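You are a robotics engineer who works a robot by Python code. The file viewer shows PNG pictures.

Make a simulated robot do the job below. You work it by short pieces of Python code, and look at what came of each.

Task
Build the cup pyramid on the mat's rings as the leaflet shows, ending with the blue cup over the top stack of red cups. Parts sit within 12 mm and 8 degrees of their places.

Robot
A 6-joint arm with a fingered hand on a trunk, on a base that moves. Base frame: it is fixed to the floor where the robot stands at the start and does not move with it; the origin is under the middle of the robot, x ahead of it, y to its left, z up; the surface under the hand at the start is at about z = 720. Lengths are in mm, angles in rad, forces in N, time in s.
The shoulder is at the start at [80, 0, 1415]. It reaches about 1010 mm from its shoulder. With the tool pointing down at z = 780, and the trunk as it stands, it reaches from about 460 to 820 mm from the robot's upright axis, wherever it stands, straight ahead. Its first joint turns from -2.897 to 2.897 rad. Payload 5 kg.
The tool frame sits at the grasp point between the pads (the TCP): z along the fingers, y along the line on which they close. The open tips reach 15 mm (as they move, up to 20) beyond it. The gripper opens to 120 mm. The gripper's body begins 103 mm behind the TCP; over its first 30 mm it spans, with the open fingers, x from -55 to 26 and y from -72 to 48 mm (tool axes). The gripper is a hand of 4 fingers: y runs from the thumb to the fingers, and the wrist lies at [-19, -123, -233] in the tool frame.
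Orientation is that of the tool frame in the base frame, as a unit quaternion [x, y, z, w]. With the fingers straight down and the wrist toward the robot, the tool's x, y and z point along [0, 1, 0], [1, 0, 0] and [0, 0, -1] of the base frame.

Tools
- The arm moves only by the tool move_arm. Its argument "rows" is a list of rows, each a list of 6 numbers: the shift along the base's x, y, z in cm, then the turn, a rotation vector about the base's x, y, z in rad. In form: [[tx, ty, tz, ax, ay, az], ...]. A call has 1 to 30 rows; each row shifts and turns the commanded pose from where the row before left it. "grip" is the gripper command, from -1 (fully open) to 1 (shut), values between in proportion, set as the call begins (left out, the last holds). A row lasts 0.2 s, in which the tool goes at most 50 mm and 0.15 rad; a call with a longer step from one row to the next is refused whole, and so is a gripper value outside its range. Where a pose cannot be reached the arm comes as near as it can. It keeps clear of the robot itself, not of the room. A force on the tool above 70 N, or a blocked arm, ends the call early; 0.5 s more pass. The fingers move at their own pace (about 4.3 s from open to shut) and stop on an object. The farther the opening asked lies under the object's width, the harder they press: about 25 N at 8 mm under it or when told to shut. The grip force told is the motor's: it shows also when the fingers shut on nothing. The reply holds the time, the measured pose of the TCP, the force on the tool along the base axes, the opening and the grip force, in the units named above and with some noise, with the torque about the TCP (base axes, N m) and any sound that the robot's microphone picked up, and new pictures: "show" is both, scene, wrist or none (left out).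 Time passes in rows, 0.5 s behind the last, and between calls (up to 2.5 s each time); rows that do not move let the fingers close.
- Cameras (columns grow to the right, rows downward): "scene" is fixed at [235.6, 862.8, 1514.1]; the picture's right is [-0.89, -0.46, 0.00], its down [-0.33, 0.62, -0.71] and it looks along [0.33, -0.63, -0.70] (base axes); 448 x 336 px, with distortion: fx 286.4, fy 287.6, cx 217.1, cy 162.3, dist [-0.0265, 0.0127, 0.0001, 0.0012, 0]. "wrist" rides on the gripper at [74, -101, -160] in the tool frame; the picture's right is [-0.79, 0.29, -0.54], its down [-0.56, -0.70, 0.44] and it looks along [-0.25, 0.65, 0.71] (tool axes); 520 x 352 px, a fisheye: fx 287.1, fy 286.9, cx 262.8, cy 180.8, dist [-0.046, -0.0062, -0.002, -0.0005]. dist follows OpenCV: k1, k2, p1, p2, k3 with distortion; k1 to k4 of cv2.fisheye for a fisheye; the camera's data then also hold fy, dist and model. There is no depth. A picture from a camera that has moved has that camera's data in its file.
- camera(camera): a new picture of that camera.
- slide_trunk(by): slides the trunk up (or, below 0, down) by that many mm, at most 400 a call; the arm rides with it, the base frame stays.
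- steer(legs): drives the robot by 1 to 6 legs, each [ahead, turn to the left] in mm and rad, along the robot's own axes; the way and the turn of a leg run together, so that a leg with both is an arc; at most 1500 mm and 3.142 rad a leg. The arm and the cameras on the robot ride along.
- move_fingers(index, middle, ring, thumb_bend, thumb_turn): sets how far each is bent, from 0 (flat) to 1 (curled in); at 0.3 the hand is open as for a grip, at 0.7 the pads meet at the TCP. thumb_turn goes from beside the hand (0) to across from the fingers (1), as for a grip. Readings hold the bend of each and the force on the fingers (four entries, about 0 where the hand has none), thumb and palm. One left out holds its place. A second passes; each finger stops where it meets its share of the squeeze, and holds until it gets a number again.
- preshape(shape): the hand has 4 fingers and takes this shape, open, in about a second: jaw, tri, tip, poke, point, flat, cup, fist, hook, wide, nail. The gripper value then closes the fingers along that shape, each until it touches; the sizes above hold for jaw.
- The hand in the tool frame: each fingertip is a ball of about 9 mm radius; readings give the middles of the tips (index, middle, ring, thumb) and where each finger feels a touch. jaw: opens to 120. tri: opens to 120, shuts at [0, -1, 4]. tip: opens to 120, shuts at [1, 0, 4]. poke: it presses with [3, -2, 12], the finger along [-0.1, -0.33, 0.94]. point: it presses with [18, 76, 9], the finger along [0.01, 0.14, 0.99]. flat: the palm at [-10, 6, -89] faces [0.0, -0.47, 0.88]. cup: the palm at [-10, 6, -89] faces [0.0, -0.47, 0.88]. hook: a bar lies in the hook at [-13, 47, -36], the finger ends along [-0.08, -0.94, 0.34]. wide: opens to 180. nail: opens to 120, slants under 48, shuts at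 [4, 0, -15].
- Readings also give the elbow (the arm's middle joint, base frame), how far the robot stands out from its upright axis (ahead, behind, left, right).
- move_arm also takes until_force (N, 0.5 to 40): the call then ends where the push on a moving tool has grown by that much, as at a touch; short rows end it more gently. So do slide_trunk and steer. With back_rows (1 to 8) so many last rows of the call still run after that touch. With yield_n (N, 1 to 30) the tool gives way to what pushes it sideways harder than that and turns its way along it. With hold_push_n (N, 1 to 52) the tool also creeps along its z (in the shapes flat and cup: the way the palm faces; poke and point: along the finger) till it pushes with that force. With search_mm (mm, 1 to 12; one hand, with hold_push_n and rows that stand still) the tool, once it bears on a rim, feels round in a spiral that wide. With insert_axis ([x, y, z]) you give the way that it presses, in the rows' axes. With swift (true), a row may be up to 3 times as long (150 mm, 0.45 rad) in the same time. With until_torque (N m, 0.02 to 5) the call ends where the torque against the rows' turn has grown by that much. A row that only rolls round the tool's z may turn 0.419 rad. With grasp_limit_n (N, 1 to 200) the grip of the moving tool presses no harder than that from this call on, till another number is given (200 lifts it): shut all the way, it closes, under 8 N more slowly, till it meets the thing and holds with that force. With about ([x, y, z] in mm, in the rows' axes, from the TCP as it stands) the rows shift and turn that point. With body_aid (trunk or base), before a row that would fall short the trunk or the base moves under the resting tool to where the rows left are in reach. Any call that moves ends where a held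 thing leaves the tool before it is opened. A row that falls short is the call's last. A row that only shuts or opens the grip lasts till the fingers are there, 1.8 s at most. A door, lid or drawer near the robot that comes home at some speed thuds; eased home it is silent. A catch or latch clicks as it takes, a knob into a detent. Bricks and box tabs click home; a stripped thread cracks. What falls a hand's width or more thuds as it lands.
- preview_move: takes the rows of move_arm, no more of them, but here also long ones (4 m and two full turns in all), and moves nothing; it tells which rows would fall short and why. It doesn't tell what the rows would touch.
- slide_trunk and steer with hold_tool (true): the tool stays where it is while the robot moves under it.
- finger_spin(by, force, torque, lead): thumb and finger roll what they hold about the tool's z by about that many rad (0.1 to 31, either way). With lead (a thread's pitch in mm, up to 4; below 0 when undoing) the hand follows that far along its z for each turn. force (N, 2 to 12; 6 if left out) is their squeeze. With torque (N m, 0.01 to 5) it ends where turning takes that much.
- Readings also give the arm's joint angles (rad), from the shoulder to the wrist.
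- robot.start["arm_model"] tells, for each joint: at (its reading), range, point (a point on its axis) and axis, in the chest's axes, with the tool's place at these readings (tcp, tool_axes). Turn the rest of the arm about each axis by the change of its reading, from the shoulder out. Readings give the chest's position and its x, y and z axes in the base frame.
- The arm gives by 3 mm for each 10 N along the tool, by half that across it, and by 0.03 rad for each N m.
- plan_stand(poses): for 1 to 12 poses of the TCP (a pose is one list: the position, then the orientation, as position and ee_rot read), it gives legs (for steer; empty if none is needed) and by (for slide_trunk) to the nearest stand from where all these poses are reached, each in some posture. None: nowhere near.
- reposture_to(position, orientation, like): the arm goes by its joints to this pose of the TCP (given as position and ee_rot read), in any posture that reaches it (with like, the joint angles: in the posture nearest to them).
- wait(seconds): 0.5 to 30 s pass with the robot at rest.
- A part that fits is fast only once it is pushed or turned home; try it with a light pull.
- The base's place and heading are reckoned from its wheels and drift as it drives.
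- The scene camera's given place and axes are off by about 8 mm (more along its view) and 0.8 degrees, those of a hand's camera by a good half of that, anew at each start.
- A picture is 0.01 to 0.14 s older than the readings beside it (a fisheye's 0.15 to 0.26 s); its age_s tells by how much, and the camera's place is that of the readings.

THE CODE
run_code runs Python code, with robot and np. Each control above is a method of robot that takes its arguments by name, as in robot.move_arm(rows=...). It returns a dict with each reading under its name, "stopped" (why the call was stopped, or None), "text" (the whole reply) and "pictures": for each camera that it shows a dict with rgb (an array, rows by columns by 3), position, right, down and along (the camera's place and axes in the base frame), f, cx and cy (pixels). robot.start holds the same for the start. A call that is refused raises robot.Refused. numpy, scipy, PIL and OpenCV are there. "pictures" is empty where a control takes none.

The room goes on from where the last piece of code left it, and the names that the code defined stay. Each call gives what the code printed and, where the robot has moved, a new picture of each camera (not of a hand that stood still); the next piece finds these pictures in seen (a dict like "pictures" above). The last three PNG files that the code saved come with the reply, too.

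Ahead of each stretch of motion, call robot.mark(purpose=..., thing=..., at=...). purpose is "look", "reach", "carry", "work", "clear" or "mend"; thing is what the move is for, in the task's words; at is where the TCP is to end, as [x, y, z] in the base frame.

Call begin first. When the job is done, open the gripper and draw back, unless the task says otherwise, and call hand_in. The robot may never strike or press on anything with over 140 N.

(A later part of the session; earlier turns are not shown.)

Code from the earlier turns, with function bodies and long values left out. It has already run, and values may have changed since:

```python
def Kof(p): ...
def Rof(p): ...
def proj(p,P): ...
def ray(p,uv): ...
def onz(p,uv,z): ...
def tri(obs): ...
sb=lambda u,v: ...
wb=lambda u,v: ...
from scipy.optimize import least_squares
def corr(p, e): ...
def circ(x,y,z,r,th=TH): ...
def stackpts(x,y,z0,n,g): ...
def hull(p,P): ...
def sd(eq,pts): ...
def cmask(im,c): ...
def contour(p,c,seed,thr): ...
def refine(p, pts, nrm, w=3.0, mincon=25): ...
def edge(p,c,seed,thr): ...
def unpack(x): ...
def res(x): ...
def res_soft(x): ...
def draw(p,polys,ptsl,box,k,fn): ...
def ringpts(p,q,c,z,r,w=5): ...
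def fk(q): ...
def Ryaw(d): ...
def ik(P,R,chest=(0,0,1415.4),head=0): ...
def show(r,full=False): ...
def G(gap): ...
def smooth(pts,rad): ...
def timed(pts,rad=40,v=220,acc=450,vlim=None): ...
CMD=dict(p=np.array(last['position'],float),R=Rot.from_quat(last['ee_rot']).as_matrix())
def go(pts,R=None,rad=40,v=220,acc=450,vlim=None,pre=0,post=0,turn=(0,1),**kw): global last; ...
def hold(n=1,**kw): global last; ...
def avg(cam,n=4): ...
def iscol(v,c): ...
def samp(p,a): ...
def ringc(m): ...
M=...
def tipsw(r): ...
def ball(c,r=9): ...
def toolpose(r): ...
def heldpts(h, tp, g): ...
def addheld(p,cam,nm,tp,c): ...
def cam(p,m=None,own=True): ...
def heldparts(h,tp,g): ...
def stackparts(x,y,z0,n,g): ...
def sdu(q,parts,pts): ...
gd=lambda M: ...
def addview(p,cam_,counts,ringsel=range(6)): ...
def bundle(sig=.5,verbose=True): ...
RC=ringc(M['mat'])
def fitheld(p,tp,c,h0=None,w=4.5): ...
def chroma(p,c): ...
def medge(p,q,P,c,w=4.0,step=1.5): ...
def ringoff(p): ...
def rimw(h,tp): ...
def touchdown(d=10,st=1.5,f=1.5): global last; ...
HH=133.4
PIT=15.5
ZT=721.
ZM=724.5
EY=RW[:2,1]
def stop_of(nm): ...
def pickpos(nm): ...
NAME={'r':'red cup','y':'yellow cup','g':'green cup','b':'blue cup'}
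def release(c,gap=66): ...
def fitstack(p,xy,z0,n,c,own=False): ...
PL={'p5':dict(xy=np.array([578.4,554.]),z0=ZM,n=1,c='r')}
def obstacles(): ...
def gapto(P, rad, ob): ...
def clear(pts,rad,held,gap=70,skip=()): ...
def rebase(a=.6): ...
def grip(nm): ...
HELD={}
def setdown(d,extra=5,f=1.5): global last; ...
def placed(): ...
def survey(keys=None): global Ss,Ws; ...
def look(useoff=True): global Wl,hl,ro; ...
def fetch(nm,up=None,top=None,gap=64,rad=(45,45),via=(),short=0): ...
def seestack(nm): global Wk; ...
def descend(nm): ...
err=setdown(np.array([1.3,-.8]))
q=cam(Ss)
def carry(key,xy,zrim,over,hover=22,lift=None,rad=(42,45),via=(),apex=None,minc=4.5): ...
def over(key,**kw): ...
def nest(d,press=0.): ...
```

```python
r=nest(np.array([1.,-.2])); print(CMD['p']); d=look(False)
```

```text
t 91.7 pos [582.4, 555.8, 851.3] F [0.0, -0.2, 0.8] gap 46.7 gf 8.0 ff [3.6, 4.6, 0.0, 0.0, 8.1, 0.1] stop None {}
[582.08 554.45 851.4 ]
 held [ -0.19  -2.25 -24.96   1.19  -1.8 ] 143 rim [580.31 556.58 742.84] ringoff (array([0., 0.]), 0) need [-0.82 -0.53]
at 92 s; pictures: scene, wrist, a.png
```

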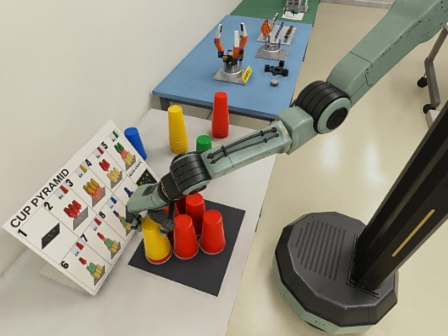

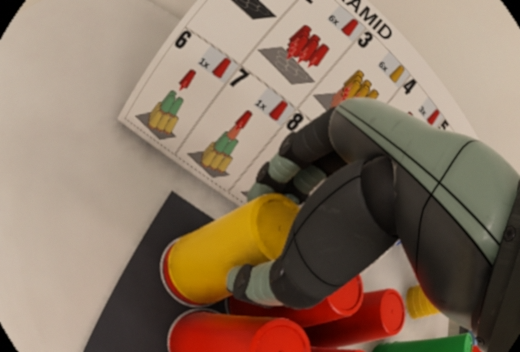

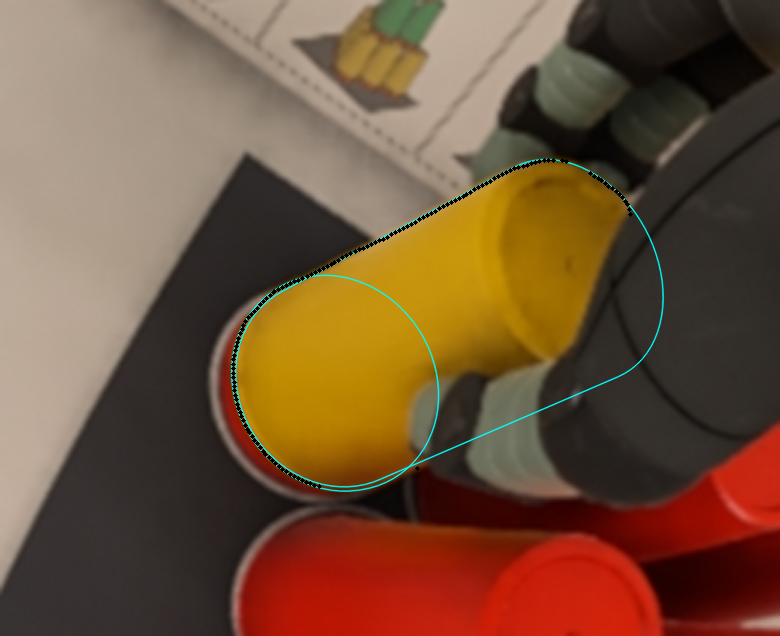

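```python
show(release('y',63)); placed(); fetch('Y',gap=63); survey(); a=seestack('Y')
grip('Y'); d=over('p4')
def fitz(p,xy,zr,c):
    q=cam(p,own=False); x=np.r_[xy,zr]; x0=x.copy(); b=M['bias'][int(p['model']=='fisheye')]
    for sig in (2,.5):
        pts=medge(p,q,stackpts(*x,1,gd(M)),c,w=4)
        if len(pts)<8: return None
        o=least_squares(lambda y:np.r_[sdu(q,stackparts(*y,1,gd(M)),pts)-b,(y-x0)*.05],x,loss='cauchy',f_scale=sig); x=o.x
    return x,len(pts),round(float(np.median(abs(o.fun))),2)
print(fitz(Wl,PL['p5']['xy'],ZM+PIT,'y'),fitz(Ss,PL['p5']['xy'],ZM+PIT,'y'))
```

```text
t 93.1 pos [582.5, 555.9, 851.2] F [0.1, -0.1, -0.8] gap 63.0 gf 0.0 ff [0.0, 0.0, 0.0, 0.1, 0.0, 0.0] stop None {}
 clear {'p2': 13.9}
t 97.2 pos [774.4, 124.6, 895.4] F [-0.5, 1.5, -0.5] gap 63.0 gf 0.0 ff [0.1, 0.0, 0.0, 0.0, 0.1, 0.0] stop None {}
  RA 5 [-0.2 -0.4];  Y 5 [-0.7 -0.7];  G 3 [ 0.6 -1.3];  B 1 [-0.1 -1.4];
  p5 2 [-0.1 -0.2] (80, 0.19);  p4 1 [ 0.3 -0.3] (27, 0.07);  p3 1 [0.3 0.5] (31, 0.04);  p2 1 [-0.7  0.6] (27, 0.06);  p1 1 [-0.3  0.2] (21, 0.12);  p0 1 [-0.7 -0. ] (49, 0.13);
Y (array([773.81, 123.5 ]), 184, 0.29) [772.3 124.2]
t 98.9 pos [774.3, 124.9, 895.4] F [1.2, -0.3, 0.0] gap 47.8 gf 7.7 ff [2.8, 4.3, 0.0, 0.0, 7.1, 0.0] stop None {}
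 touch [[9.1, 24.6, 5.0], [-8.3, 25.3, 5.2], None, [-0.2, -29.9, 3.9]]
 clear {'p5': 20.7, 'p3': 17.6, 'p2': 22.7, 'p1': 21.6}
t 102.6 pos [589.3, 469.8, 978.5] F [1.2, 0.5, -0.5] gap 47.3 gf 7.8 ff [2.9, 4.1, 0.0, 0.0, 7.1, 0.0] stop None {}
 held [  0.73  -2.24 -22.87   4.47  -2.38] 161 rim [586.35 473.91 867.95] ringoff (array([-0.18,  0.84]), 2) need [ 1.96 -0.37]
(array([577.9 , 554.92, 743.47]), 115, 0.15) (array([576.56, 555.82, 744.18]), 80, 0.08)
at 103 s; pictures: scene, wrist, a.png
```

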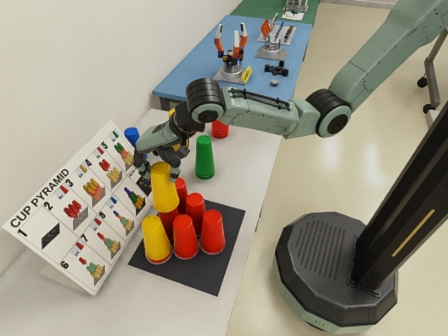

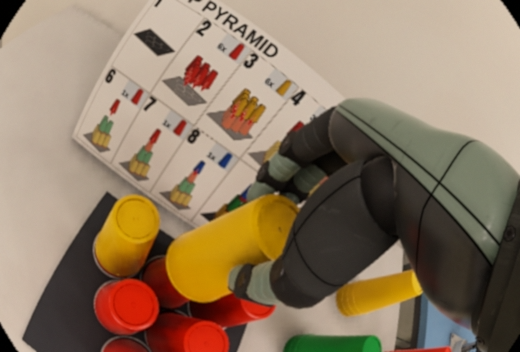

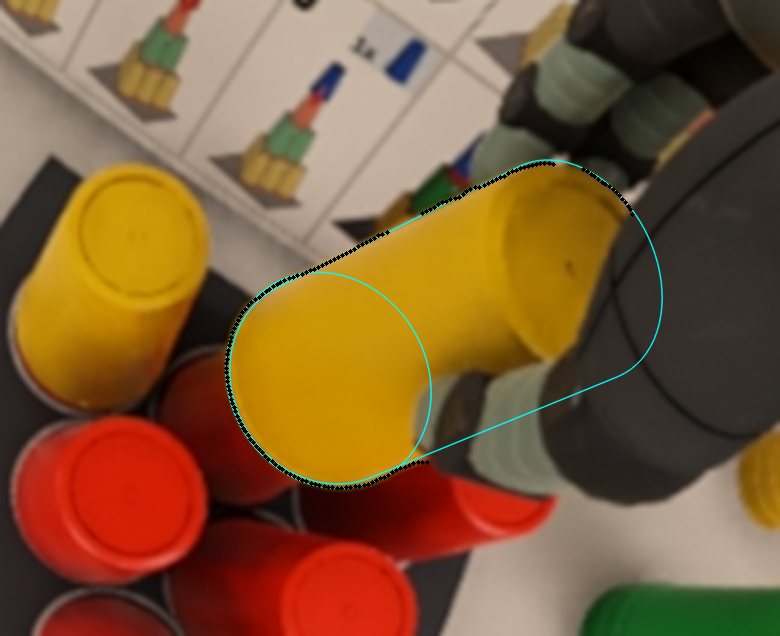

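```python
print(fitz(Wk,M['Y'],ZT+4*PIT,'y'),ZT+4*PIT)
def ok(d): assert np.linalg.norm(d)<4.5 and np.hypot(hl[3]-hl[0],hl[4]-hl[1])<7,'look'
M['Y']=np.array([772.3,123.8])
for nxt in ['p3','p2']:
    ok(d); r=nest(d*.8,.3); assert abs(r['contact_force'][2])<6
    show(release('y',63)); placed(); fetch('Y',gap=63); survey()
    grip('Y'); d=over(nxt)
```

```text
(array([770.86, 124.73, 785.17]), 132, 0.28) 783.0
t 104.6 pos [591.1, 470.9, 852.1] F [0.8, 0.0, 2.0] gap 46.7 gf 7.9 ff [2.9, 4.7, 0.0, 0.0, 7.9, 0.0] stop None {}
t 106.1 pos [591.1, 470.8, 851.5] F [0.8, -0.5, 0.4] gap 63.1 gf 0.1 ff [0.0, 0.0, 0.0, 0.0, 0.0, 0.0] stop None {}
 clear {'p2': 17.1, 'p1': 12.7}
t 109.8 pos [773.1, 126.0, 877.4] F [0.4, 0.2, 0.1] gap 63.1 gf 0.0 ff [0.0, 0.0, 0.0, 0.0, 0.0, 0.0] stop None {}
  RA 5 [-0.3 -0.3];  Y 4 [-1.  -0.2];  G 3 [ 0.6 -1.2];  B 1 [-0.1 -1.4];
  p5 2 [0.  0.1] (65, 0.14);  p4 2 [-0.8 -1.4] (39, 0.1);  p3 1 [0.1 0.4] (29, 0.05);  p2 1 [-0.2  0.5] (42, 0.1);  p1 1 [-0.2  0.2] (20, 0.11);  p0 1 [-0.7 -0.1] (49, 0.12);
t 111.3 pos [772.4, 124.9, 878.1] F [0.0, 0.8, 0.5] gap 48.1 gf 8.3 ff [3.3, 4.0, 0.1, 0.0, 7.5, 0.0] stop None {}
 touch [[9.4, 24.8, 5.1], [-10.1, 27.5, 5.2], None, [0.2, -28.5, 4.1]]
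 clear {'p4': 14.3, 'p1': 21.6}
t 114.7 pos [600.5, 392.7, 977.0] F [-0.1, 0.1, -0.2] gap 48.0 gf 8.0 ff [3.7, 3.8, 0.0, 0.0, 7.4, 0.0] stop None {}
 held [ -0.5   -2.16 -25.78   1.45  -2.91] 163 rim [597.23 394.18 869.38] ringoff (array([0., 0.]), 0) need [2.83 0.65]
t 116.9 pos [604.0, 392.3, 850.0] F [-0.3, -0.3, 1.0] gap 48.1 gf 8.2 ff [3.4, 3.8, 0.0, 0.0, 7.3, 0.1] stop None {}
t 118.5 pos [604.2, 392.3, 850.0] F [0.0, -0.5, -0.6] gap 63.0 gf 0.1 ff [0.0, 0.1, 0.0, 0.0, 0.0, 0.0] stop None {}
 clear {'p1': 14.1}
t 121.8 pos [773.7, 122.9, 863.5] F [-0.2, -0.8, -0.4] gap 63.2 gf 0.1 ff [0.1, 0.0, 0.1, 0.1, 0.1, 0.0] stop None {}
  RA 5 [-0.3 -0.4];  Y 3 [-1.6  0.3];  G 3 [ 0.6 -1.2];  B 1 [ 0.  -1.5];
  p5 2 [0.  0.1] (65, 0.14);  p4 2 [-0.8 -1.1] (30, 0.08);  p3 2 [-0.2  0.3] (38, 0.07);  p2 1 [-0.2  0.5] (44, 0.11);  p1 1 [0.1 0.1] (25, 0.09);  p0 1 [-0.7 -0. ] (49, 0.12);
t 123.3 pos [773.6, 122.8, 863.7] F [-0.2, 0.4, 0.0] gap 47.2 gf 7.6 ff [3.1, 4.4, 0.1, 0.1, 7.6, 0.0] stop None {}
 touch [[8.6, 24.8, 4.5], [-10.1, 25.4, 6.0], None, [-0.3, -27.7, 4.2]]
 clear {'p5': 19.8, 'p4': 20.5, 'p1': 22.0, 'p0': 20.7}
t 127.4 pos [512.8, 504.7, 978.4] F [-0.7, -0.5, -0.6] gap 47.4 gf 8.5 ff [3.5, 4.3, 0.1, 0.0, 7.8, 0.0] stop None {}
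 held [  1.04  -0.42 -23.15   4.45  -2.46] 124 rim [509.59 508.92 868.15] ringoff (array([0., 0.]), 0) need [ 0.55 -0.86]
at 127 s; pictures: scene, wrist, a.png
```

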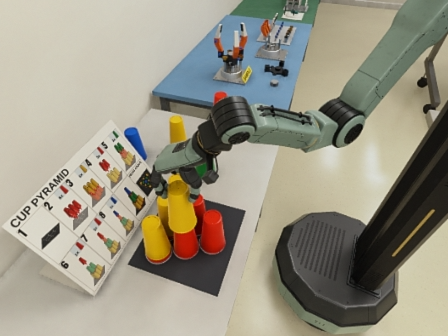

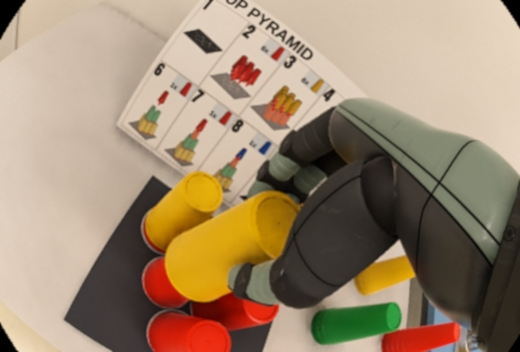

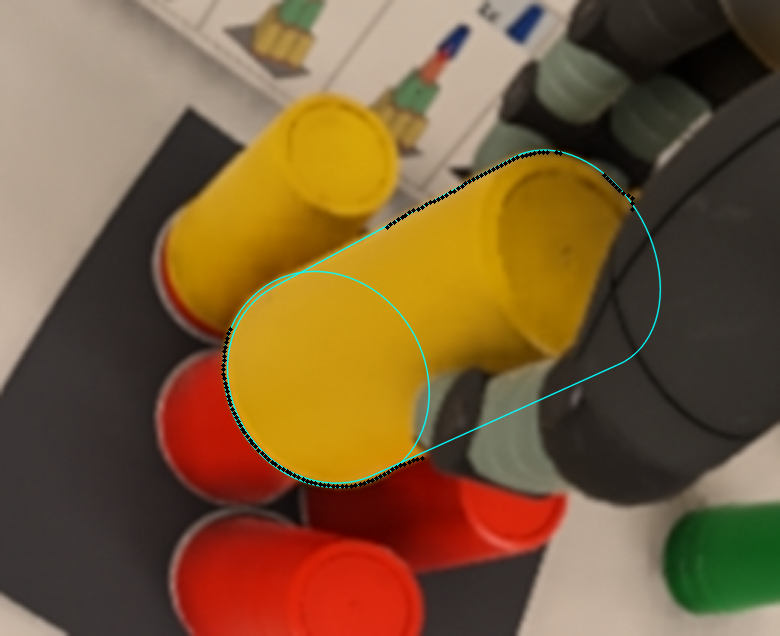

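```python
M['Y']=np.array([771.5,124.])
for nxt,kw in [('p1',{}),('p0',dict(lift=1016,rad=(70,35)))]:
    ok(d); r=nest(d*.8,.3); assert abs(r['contact_force'][2])<6
    show(release('y',63)); placed(); fetch('Y',gap=63); survey()
    grip('Y'); d=over(nxt,**kw)
for ch in [(0,0,1415),(0,0,1500),(0,0,1555)]:
  print(ch)
  for nm,P,yw in [('RAlo',(662,-41,832),7.7),('RAhi',(662,-41,1065),7.7),('Glo',(609,200,832),7.7),('Ghi',(609,200,1100),7.7),('q0hi',(495,460,1171),7.7),('q1hi',(571,429,1171),7.7),('q2lo',(560,510,984),7.7),('top',(542,467,1290),7.7),('top',(542,467,1325),7.7),('top',(542,467,1325),40)]:
    q,e_,el=ik(P,Ryaw(yw),ch); print(' ',nm,yw,q,round(e_,1),el.round())
```

```text
t 129.4 pos [513.8, 504.0, 851.9] F [1.0, -0.5, 0.6] gap 47.4 gf 8.7 ff [3.3, 4.5, 0.1, 0.0, 7.9, 0.0] stop None {}
t 130.9 pos [512.8, 504.8, 850.8] F [0.2, 0.3, 0.3] gap 63.4 gf 0.0 ff [0.1, 0.1, 0.1, 0.0, 0.0, 0.0] stop None {}
 clear {'p5': 2.8, 'p4': 3.5, 'p0': 12.4}
t 134.9 pos [774.4, 122.9, 847.7] F [0.2, 0.2, 0.6] gap 63.4 gf 0.1 ff [0.0, 0.1, 0.0, 0.0, 0.0, 0.1] stop None {}
  RA 5 [-0.3 -0.3];  Y 2 [-0.5  0.3];  G 3 [ 0.6 -1.2];  B 1 [ 0.1 -1.6];
  p5 2 [0.6 0.4] (61, 0.13);  p4 2 [-0.7 -1.1] (28, 0.07);  p3 2 [-0. -0.] (34, 0.05);  p2 2 [-1.5  0.6] (57, 0.18);  p1 1 [ 0.  -0.1] (28, 0.11);  p0 1 [-0.8 -0.1] (54, 0.11);
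t 136.4 pos [774.2, 122.9, 847.7] F [-0.1, -0.2, 0.6] gap 50.0 gf 7.7 ff [3.8, 3.1, 0.0, 0.0, 6.9, 0.0] stop None {}
 touch [[8.7, 26.4, 4.5], [-10.2, 26.7, 5.3], None, [0.2, -27.1, 4.0]]
 clear {'G': 23.7, 'p4': 20.8, 'p3': 22.5, 'p2': 19.7, 'p0': 18.2}
t 140.1 pos [519.1, 423.0, 977.3] F [-0.4, 0.1, -0.4] gap 48.8 gf 7.9 ff [3.7, 3.3, 0.0, 0.0, 7.0, 0.1] stop None {}
 held [  0.28  -0.74 -24.87   1.6   -0.42] 149 rim [518.33 424.36 868.75] ringoff (array([0., 0.]), 0) need [ 3.07 -1.18]
t 142.2 pos [523.4, 421.7, 851.6] F [-0.3, -0.1, 0.9] gap 49.1 gf 8.5 ff [3.8, 3.5, 0.0, 0.0, 7.4, 0.0] stop None {}
t 143.6 pos [523.4, 421.7, 851.2] F [1.2, 0.3, -0.7] gap 62.9 gf 0.1 ff [0.3, 0.3, 0.0, 0.0, 0.1, 0.1] stop None {}
 clear {'p4': 1.9, 'p3': 3.2, 'p0': 13.0}
t 147.2 pos [773.1, 124.6, 831.6] F [-0.1, -0.3, -0.5] gap 63.6 gf 0.0 ff [0.1, 0.0, 0.1, 0.0, 0.0, 0.0] stop None {}
  RA 5 [-0.5  0.1];  Y 1 [-0.3  1.4];  G 3 [ 0.6 -1.3];  B 1 [ 0.1 -1.7];
  p5 2 [0.5 0.4] (61, 0.13);  p4 2 [-0.  -0.6] (30, 0.09);  p3 2 [ 0.4 -0.2] (31, 0.05);  p2 2 [-1.1  1.2] (41, 0.2);  p1 2 [-0.2  0.8] (27, 0.11);  p0 1 [-0.3 -0.1] (70, 0.17);
t 148.7 pos [773.4, 124.4, 833.7] F [-0.4, 0.4, 0.9] gap 48.2 gf 7.8 ff [3.6, 3.6, 0.0, 0.0, 7.0, 0.0] stop None {}
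 touch [[9.1, 26.2, 5.6], [-9.1, 25.8, 5.0], None, [0.3, -26.6, 3.6]]
 clear {'G': 21.7, 'p2': 19.6, 'p1': 18.6}
t 152.8 pos [445.5, 454.5, 979.6] F [-0.1, 0.5, -1.1] gap 48.2 gf 8.1 ff [3.6, 3.5, 0.1, 0.0, 7.1, 0.0] stop None {}
 held [  0.98  -0.21 -23.23   2.18  -1.99] 120 rim [443.26 456.09 869.41] ringoff (array([0., 0.]), 0) need [ 1.75 -0.47]
(0, 0, 1415)
  RAlo 7.7 [ 0.16  0.23  0.    1.57  0.19 -1.18 -0.32] 0.0 [ 207.  -21. 1027.]
  RAhi 7.7 [ 0.16  0.46  0.    1.96  0.18 -1.79 -0.2 ] 0.0 [ 293.  -35. 1068.]
  Glo 7.7 [-0.38  0.16  0.    1.66 -0.16 -1.19  0.26] 0.0 [ 175.   38. 1019.]
  Ghi 7.7 [-0.38  0.48  0.    2.08 -0.16 -1.92  0.14] 0.0 [ 285.   82. 1071.]
  q0hi 7.7 [-0.96  0.72  0.    1.84 -0.52 -2.01  0.47] 9.3 [ 250.  245. 1135.]
  q1hi 7.7 [-0.81  0.77  0.    1.75 -0.42 -1.96  0.41] 0.0 [ 294.  227. 1150.]
  q2lo 7.7 [-0.92  0.63  0.    1.37 -0.44 -1.52  0.7 ] 0.0 [ 244.  216. 1109.]
  top 7.7 [-0.91  0.99  0.    1.65 -0.52 -2.01  0.38] 35.1 [ 302.  285. 1223.]
  top 7.7 [-0.91  1.05  0.    1.6  -0.55 -2.01  0.36] 46.6 [ 308.  295. 1247.]
  top 40 [-0.77  1.04  0.    1.68 -0.05 -2.01  0.03] 36.6 [ 345.  259. 1242.]
(0, 0, 1500)
  RAlo 7.7 [ 0.16  0.23  0.    1.31  0.22 -0.93 -0.38] 0.0 [ 209.  -21. 1113.]
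  RAhi 7.7 [ 0.16  0.34  0.    1.86  0.18 -1.58 -0.24] 0.0 [ 249.  -28. 1129.]
  Glo 7.7 [-0.38  0.16  0.    1.41 -0.18 -0.95  0.31] 0.0 [ 174.   38. 1104.]
  Ghi 7.7 [-0.38  0.33  0.    2.   -0.15 -1.7   0.18] 0.0 [ 236.   63. 1127.]
  q0hi 7.7 [-0.96  0.58  0.    1.81 -0.48 -1.88  0.56] 0.0 [ 227.  211. 1182.]
  q1hi 7.7 [-0.81  0.63  0.    1.71 -0.4  -1.8   0.48] 0.0 [ 266.  197. 1194.]
  q2lo 7.7 [-0.92  0.58  0.    1.21 -0.45 -1.33  0.79] 0.0 [ 235.  204. 1181.]
  top 7.7 [-0.9   0.85  0.    1.71 -0.48 -2.01  0.44] 1.6 [ 286.  259. 1260.]
  top 7.7 [-0.9   0.9   0.    1.69 -0.5  -2.01  0.41] 16.2 [ 292.  269. 1278.]
  top 40 [-0.78  0.89  0.    1.77 -0.05 -2.01  0.04] 2.3 [ 323.  238. 1274.]
(0, 0, 1555)
  RAlo 7.7 [ 0.16  0.27  0.    1.1   0.26 -0.76 -0.43] 0.0 [ 222.  -24. 1173.]
  RAhi 7.7 [ 0.16  0.28  0.    1.77  0.18 -1.43 -0.27] 0.0 [ 228.  -24. 1175.]
  Glo 7.7 [-0.38  0.19  0.    1.21 -0.21 -0.78  0.35] 0.0 [ 185.   42. 1162.]
  Ghi 7.7 [-0.38  0.26  0.    1.92 -0.15 -1.55  0.2 ] 0.0 [ 210.   52. 1171.]
  q0hi 7.7 [-0.96  0.5   0.    1.76 -0.47 -1.77  0.62] 0.0 [ 212.  189. 1217.]
  q1hi 7.7 [-0.81  0.55  0.    1.67 -0.39 -1.68  0.53] 0.0 [ 250.  180. 1229.]
  q2lo 7.7 [-0.92  0.58  0.    1.05 -0.48 -1.19  0.87] 0.0 [ 234.  202. 1235.]
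  top 7.7 [-0.9   0.75  0.    1.71 -0.46 -1.92  0.48] 0.0 [ 270.  240. 1284.]
  top 7.7 [-0.9   0.81  0.    1.71 -0.47 -1.98  0.45] 0.0 [ 280.  252. 1303.]
  top 40 [-0.78  0.78  0.    1.78 -0.05 -1.92  0.04] 0.0 [ 305.  221. 1294.]
at 153 s; pictures: scene, wrist, a.png
```

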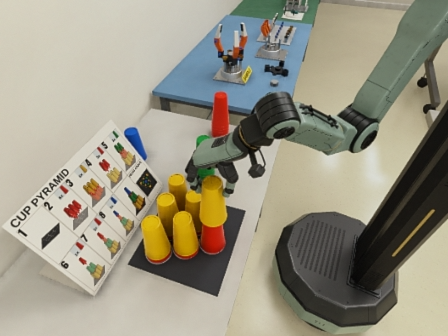

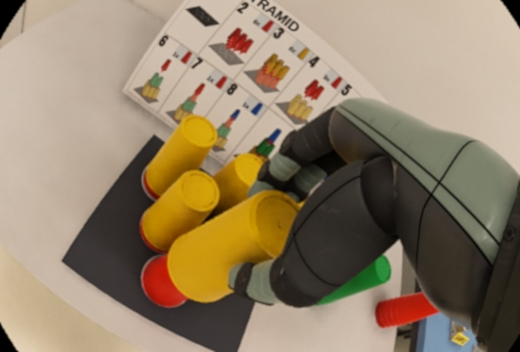

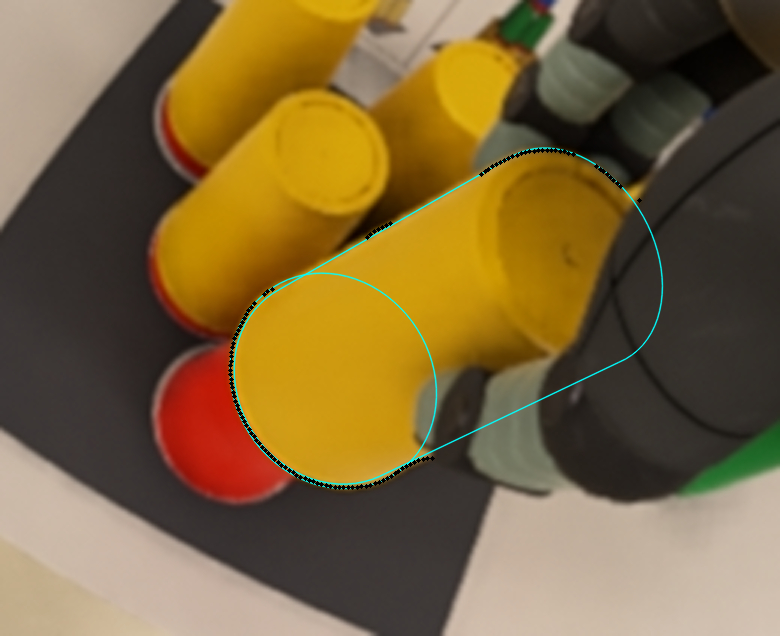

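```python
ok(d); r=nest(d*.7,.8); assert abs(r['contact_force'][2])<6
show(release('y',63)); placed()
robot.mark(purpose='clear',thing='yellow cup',at=(CMD['p']+[0,0,140]).tolist())
last=robot.slide_trunk(by=140); show(last); print(last['chest position']); assert not last['stopped']; rebase(1)
P=pickpos('RA'); robot.mark(purpose='reach',thing='red cup',at=P.tolist())
pts=[[*P[:2],P[2]+95],P]; print(clear(pts,[50],False,63,skip=('RA',)))
r=go(pts,rad=50,vlim=lambda P,ss:45+(ss[-1]-ss)*2.5); show(r); rebase(); survey(); a=seestack('RA')
q=cam(Ss)
draw(Ss,[proj(q,circ(*v['xy'],v['z0']+HH+PIT,25.5)) for v in PL.values()],[],(125,160,250,280),9,'b.png')
```

```text
t 154.9 pos [446.8, 454.4, 851.4] F [-0.6, 0.3, 1.2] gap 48.2 gf 7.8 ff [3.7, 3.6, 0.0, 0.0, 7.5, 0.0] stop None {}
t 156.3 pos [446.8, 454.4, 851.1] F [0.5, 0.3, -0.1] gap 63.3 gf 0.1 ff [0.0, 0.2, 0.1, 0.0, 0.0, 0.0] stop None {}
t 158.6 pos [447.8, 453.2, 990.6] F [-0.7, -0.5, 0.6] gap 63.4 gf 0.0 ff [0.0, 0.0, 0.1, 0.0, 0.1, 0.0] stop None {}
[0.6, 0.1, 1554.6]
{}
t 162.4 pos [663.9, -41.0, 894.9] F [-0.3, -0.2, 0.2] gap 63.4 gf 0.1 ff [0.0, 0.0, 0.0, 0.0, 0.0, 0.0] stop None {}
  RA 5 [-0.7  0.5];  G 3 [ 0.7 -1.5];  B 1 [ 0.1 -1.8];
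  p5 2 [0.5 0.4] (61, 0.12);  p4 2 [-0.  -0.5] (29, 0.09);  p3 2 [ 0.1 -0. ] (30, 0.05);  p2 2 [-1.1  1.3] (37, 0.15);  p1 2 [1.  0.2] (25, 0.08);  p0 2 [-1.4  0.2] (56, 0.14);
RA (array([661.45, -42.16]), 185, 0.34) [661.3 -41.3]
at 162 s; pictures: scene, wrist, a.png, b.png
```

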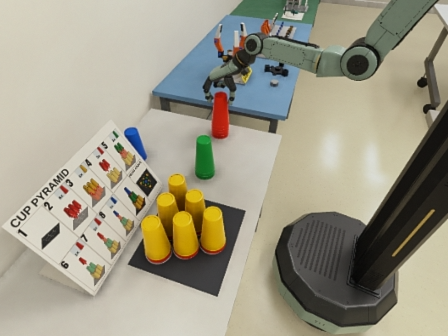

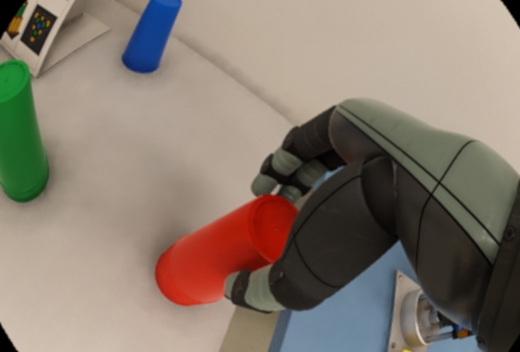

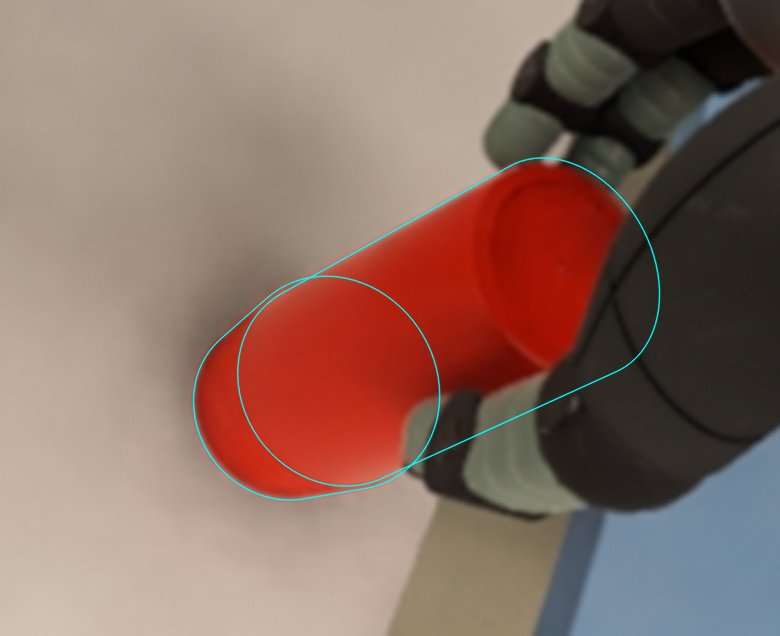

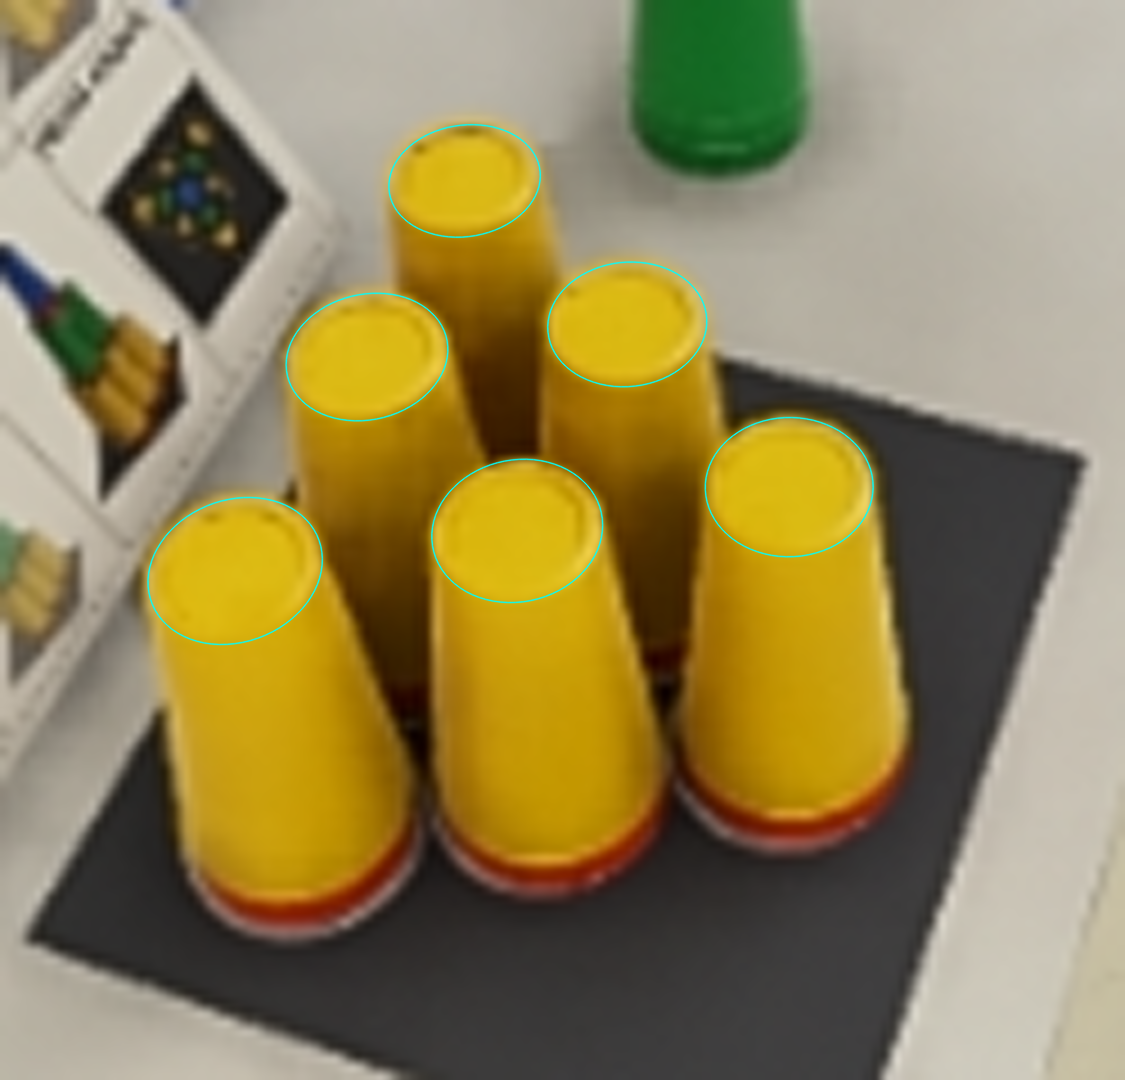

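```python
Z2=ZM+PIT+HH; OFF=np.array([-1.2,-.2])
Q={'q0':RC[[0,1,2]].mean(0)+OFF+[-.5,0],'q1':RC[[1,3,4]].mean(0)+OFF+[.3,-.4],'q2':RC[[2,4,5]].mean(0)+OFF+[.3,.4]}; print(Q,Z2)
def viewoff(p):
    q=cam(p,own=False); E=[]
    for k,v in PL.items():
        zr=v['z0']+(v['n']-1)*PIT; pts=medge(p,q,stackpts(*v['xy'],zr,1,gd(M)),v['c'],w=4.5)
        if len(pts)>10: E.append((v['xy'],zr,pts))
    if not E: return np.zeros(2),0
    o=least_squares(lambda x:np.concatenate([sdu(q,stackparts(*(xy+x[:2]),zr,1,gd(M)),pts)-x[2] for xy,zr,pts in E]+[x*.3]),[0,0,0],loss='cauchy',f_scale=.7)
    return o.x,int((abs(o.fun)<.7).sum())
grip('RA'); carry('q2',Q['q2'],Z2,Z2+18,hover=20,rad=(42,30)); d=look(False); print(viewoff(Wl))
```

```text
{'q0': array([493.69, 460.35]), 'q1': array([570.15, 428.7 ]), 'q2': array([559.38, 510.65])} 873.4
t 163.9 pos [663.7, -40.9, 895.0] F [0.2, -0.2, 0.5] gap 48.0 gf 7.8 ff [2.9, 3.8, 0.0, 0.0, 7.0, 0.0] stop None {}
 touch [[7.6, 24.4, 5.2], [-9.4, 26.3, 5.5], None, [-1.0, -27.8, 4.5]]
 clear {'p5': 20.6, 'p4': 20.6, 'p2': 20.6}
t 168.4 pos [560.5, 512.4, 1007.5] F [0.0, -0.3, -0.4] gap 46.8 gf 7.8 ff [2.8, 4.1, 0.0, 0.1, 6.9, 0.0] stop None {}
 held [ -1.3   -3.99 -22.38  -0.67  -3.97] 153 rim [556.68 510.9  896.47] ringoff (array([-0.57,  0.75]), 1) need [3.37 0.79]
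(array([ 0.49,  1.34, -0.02]), 234)
at 168 s; pictures: scene, wrist, a.png
```

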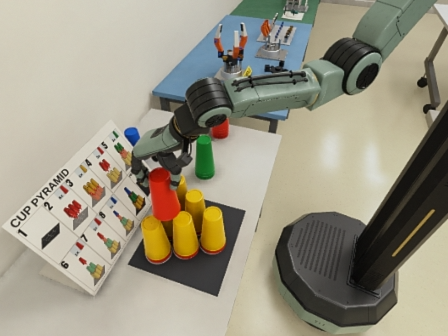

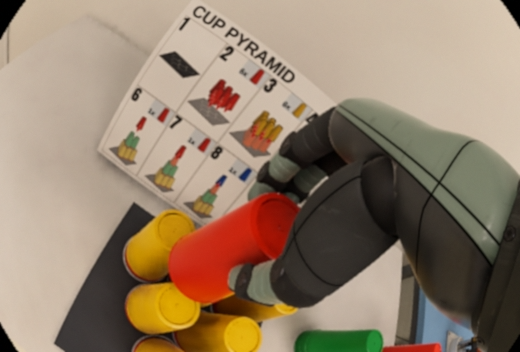

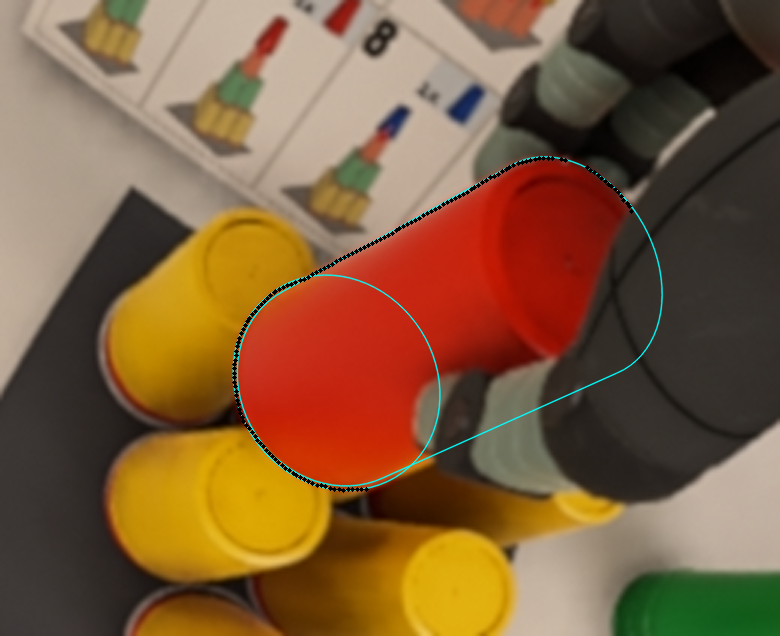

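```python
err=setdown(np.array([1.9,.2])); assert abs(err)<4 and last['stopped']
d=look(False)
show(release('r',63)); placed(); fetch('RA',gap=63,up=CMD['p'][2]+88,top=pickpos('RA')[2]+100,rad=(40,55)); survey(['q2','p5','p2','p0'])
draw(Ss,[proj(cam(Ss),circ(*v['xy'],v['z0']+HH+PIT*(v['n']-1),25.5)) for v in PL.values()],[],(125,150,250,280),7,'b.png')
```

```text
t 170.3 pos [562.1, 512.5, 986.3] F [0.0, -0.2, 0.1] gap 46.8 gf 8.6 ff [2.9, 4.0, 0.0, 0.0, 6.9, 0.1] stop stopped in row 7: the force on the tool changed by as much as was asked; the commanded pose now lies on the row's line, as far along as the tool got {}
 z err 0.9
 held [ -0.73  -3.23 -23.1   -0.27  -3.4 ] 160 rim [558.93 511.64 875.98] ringoff (array([0.76, 0.86]), 2) need [1.1  0.03]
t 171.8 pos [560.7, 511.9, 986.3] F [-0.1, -0.5, 0.8] gap 63.1 gf 0.1 ff [0.0, 0.0, 0.0, 0.1, 0.0, 0.0] stop None {}
 clear {}
t 176.3 pos [661.3, -42.2, 879.5] F [-0.7, 0.4, -0.3] gap 63.1 gf 0.0 ff [0.0, 0.0, 0.0, 0.0, 0.1, 0.0] stop None {}
  RA 4 [-0.5  1. ];  G 3 [ 0.7 -1.5];  B 1 [ 0.  -1.8];
  p5 2 [0.6 0.6] (65, 0.09);  p2 2 [-1.5  1.2] (42, 0.11);  p0 2 [-1.4  0.2] (57, 0.14);  q2 1 [ 0.5 -0.8] (84, 0.18);
at 176 s; pictures: scene, wrist, a.png, b.png
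```

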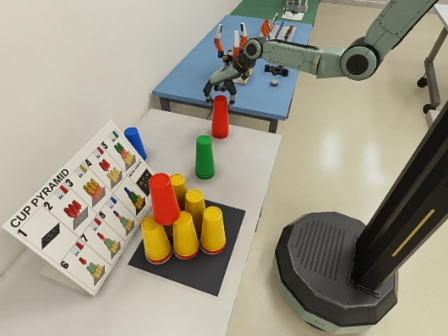

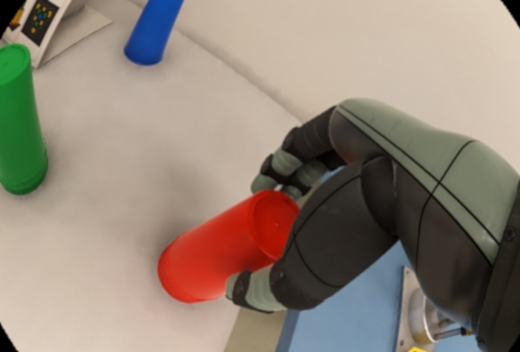

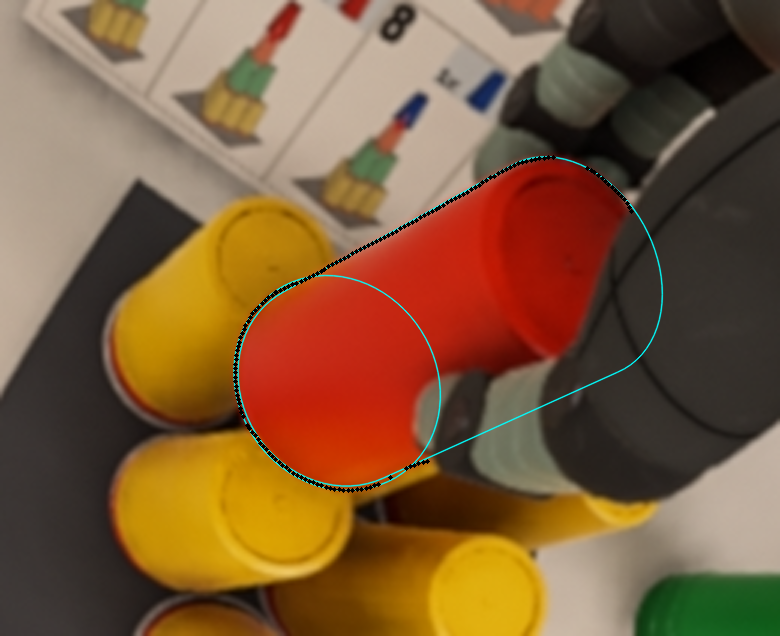

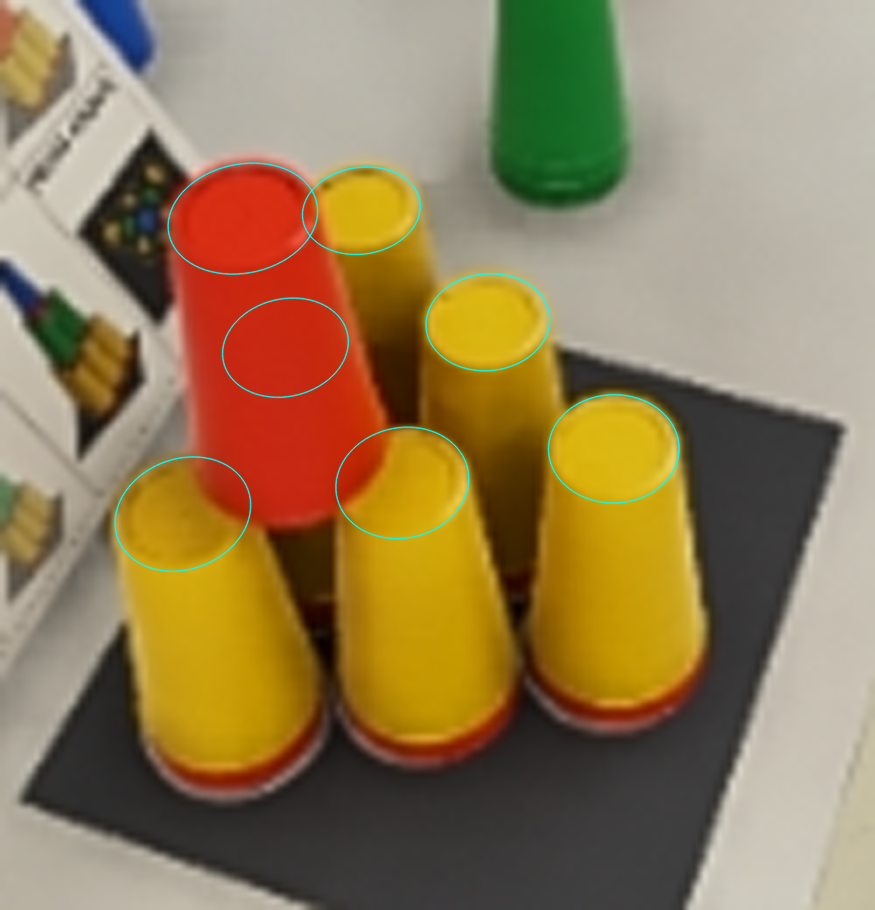

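```python
Z2=874.; PL['q2']['z0']=Z2
grip('RA'); carry('q1',Q['q1'],Z2,Z2+35,hover=20,rad=(42,35)); d=look(False); print(viewoff(Wl),fitstack(Wl,Q['q2'],Z2,1,'r'))
```

```text
t 177.8 pos [661.2, -42.2, 879.6] F [0.2, -0.2, 0.4] gap 47.7 gf 8.0 ff [3.3, 3.9, 0.0, 0.0, 7.3, 0.0] stop None {}
 touch [[9.5, 23.9, 5.2], [-8.6, 26.0, 5.3], None, [-1.0, -27.9, 4.4]]
 clear {'p4': 21.3, 'p3': 21.3, 'p1': 21.3, 'q2': 8.6}
t 182.0 pos [571.7, 430.3, 1006.2] F [-0.4, 0.4, -0.7] gap 47.5 gf 7.6 ff [3.5, 3.6, 0.0, 0.1, 7.3, 0.1] stop None {}
 held [ -0.18  -1.2  -22.83   2.65  -1.36] 158 rim [569.82 432.88 895.61] ringoff (array([0., 0.]), 0) need [ 0.5  -1.19]
(array([ 0.44,  0.67, -0.1 ]), 420) (array([559.61, 511.  ]), 217, 0.35)
at 182 s; pictures: scene, wrist, a.png
```

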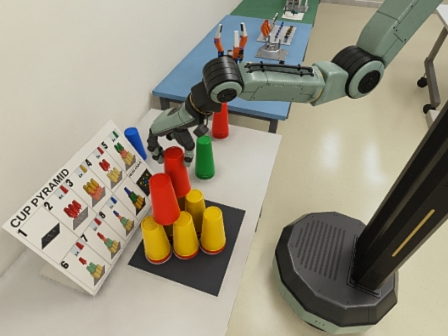

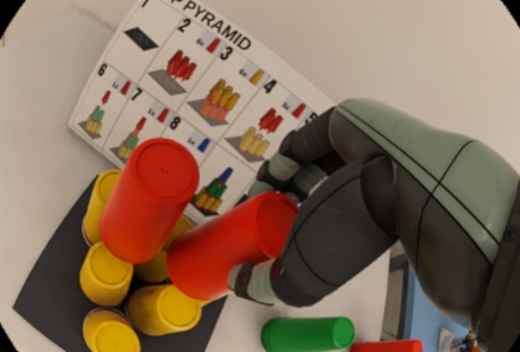

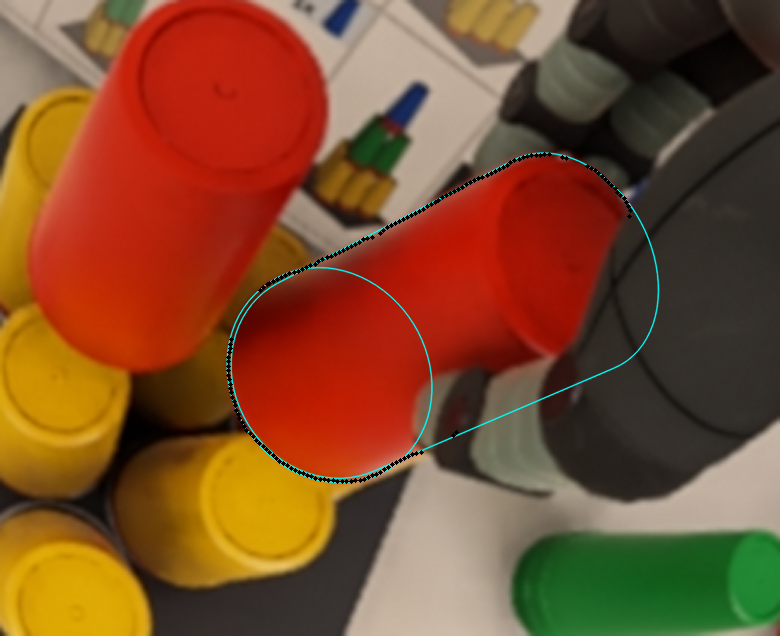

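```python
err=setdown(np.array([.3,-1.2])); assert abs(err)<4 and last['stopped']
show(release('r',63)); placed(); fetch('RA',gap=63,up=CMD['p'][2]+90,top=pickpos('RA')[2]+105,rad=(40,55)); survey(['q2','q1','p5','p2','p0'])
grip('RA'); carry('q0',Q['q0'],Z2,Z2+HH,hover=20,rad=(42,35)); d=look(False); print(viewoff(Wl),fitstack(Wl,Q['q2'],Z2,1,'r'))
```

```text
t 184.2 pos [570.7, 428.7, 986.4] F [-0.4, 0.2, 0.6] gap 47.8 gf 8.3 ff [3.3, 3.8, 0.1, 0.0, 7.2, 0.0] stop stopped in row 8: the force on the tool changed by as much as was asked; the commanded pose now lies on the row's line, as far along as the tool got {}
 z err 0.3
t 185.6 pos [570.7, 428.5, 986.1] F [-1.2, -0.2, 0.7] gap 62.8 gf 0.1 ff [0.0, 0.1, 0.0, 0.0, 0.0, 0.0] stop None {}
 clear {}
t 189.8 pos [661.3, -41.1, 862.1] F [0.0, -0.1, 0.1] gap 63.0 gf 0.1 ff [0.0, 0.1, 0.1, 0.1, 0.0, 0.0] stop None {}
  RA 3 [-0.8  1.4];  G 3 [ 0.6 -1.6];  B 1 [-0.  -1.7];
  p5 2 [0.6 0.7] (64, 0.1);  p2 2 [-1.5  1.2] (43, 0.09);  p0 2 [-1.4  0.2] (56, 0.13);  q2 1 [ 0.4 -0.2] (63, 0.17);  q1 1 [-0.4 -0.6] (58, 0.09);
t 191.3 pos [661.3, -40.9, 862.6] F [0.7, 0.8, 0.2] gap 47.9 gf 7.7 ff [3.6, 3.8, 0.1, 0.1, 7.2, 0.0] stop None {}
 touch [[9.4, 25.9, 5.7], [-8.8, 25.7, 4.7], None, [-0.4, -27.9, 3.9]]
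 clear {'p2': 19.8, 'p1': 19.8, 'p0': 19.8, 'q2': 9.3, 'q1': 9.4}
t 196.1 pos [492.5, 460.9, 1005.6] F [0.6, 0.4, 0.1] gap 47.6 gf 7.9 ff [3.3, 3.6, 0.0, 0.1, 7.3, 0.1] stop None {}
 held [  0.09  -1.67 -23.32   0.64  -1.62] 129 rim [490.83 461.02 895.5 ] ringoff (array([0., 0.]), 0) need [3.55 0.33]
(array([-1.62,  0.76, -0.34]), 348) (array([557.07, 511.14]), 186, 0.41)
at 196 s; pictures: scene, wrist, a.png
```

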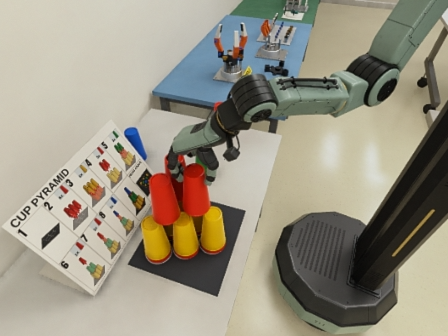

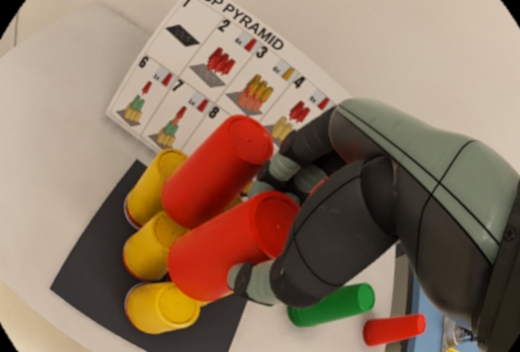

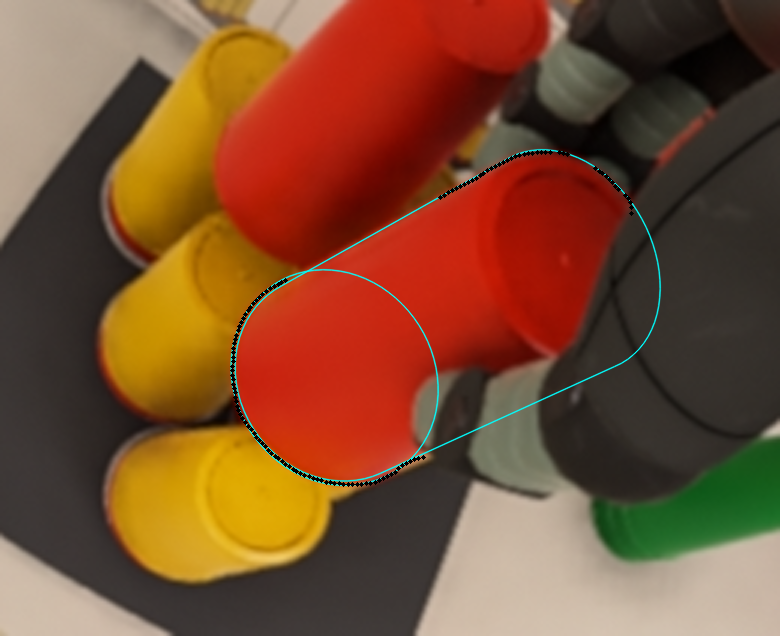

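```python
err=setdown(np.array([1.,0])); assert abs(err)<4 and last['stopped']
M['G']=np.array([608.8,200.]); M['RA']=np.array([660.7,-40.7])
show(release('r',63)); placed(); fetch('G',gap=63,up=CMD['p'][2]+100,top=pickpos('G')[2]+120,rad=(45,55)); survey(['q2','q1','q0','p5','p2','p0']); a=seestack('G')
draw(Ss,[proj(cam(Ss),circ(*v['xy'],v['z0']+HH+PIT*(v['n']-1),25.5)) for k,v in PL.items() if k[0]=='q'],[],(125,140,250,280),7,'b.png')
```

```text
t 198.1 pos [495.2, 460.3, 985.4] F [-0.2, 0.6, 0.9] gap 47.6 gf 8.6 ff [3.5, 3.8, 0.0, 0.0, 7.2, 0.0] stop stopped in row 7: the force on the tool changed by as much as was asked; the commanded pose now lies on the row's line, as far along as the tool got {}
 z err 0.8
t 199.7 pos [495.2, 460.3, 985.1] F [-0.2, 0.7, 0.1] gap 62.6 gf 0.2 ff [0.1, 0.1, 0.0, 0.0, 0.1, 0.0] stop None {}
 clear {'q2': 2.5, 'q1': 3.0}
t 203.0 pos [610.9, 199.2, 862.5] F [-0.7, -0.1, 0.1] gap 62.7 gf 0.1 ff [0.1, 0.0, 0.0, 0.0, 0.1, 0.0] stop None {}
  RA 2 [-0.3  2.3];  G 3 [-0.7  0.6];  B 1 [-0.1 -1.7];
  p5 2 [0.6 0.8] (63, 0.1);  p2 2 [-1.4  1.4] (47, 0.14);  p0 2 [-1.7  0.3] (62, 0.14);  q2 1 [1.8 0.3] (62, 0.15);  q1 1 [ 2.8 -1.8] (36, 0.06);  q0 1 [-0.2 -0.7] (60, 0.14);
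G (array([609.59, 201.16]), 156, 0.19) [608.8 200. ]
at 203 s; pictures: scene, wrist, a.png, b.png
```

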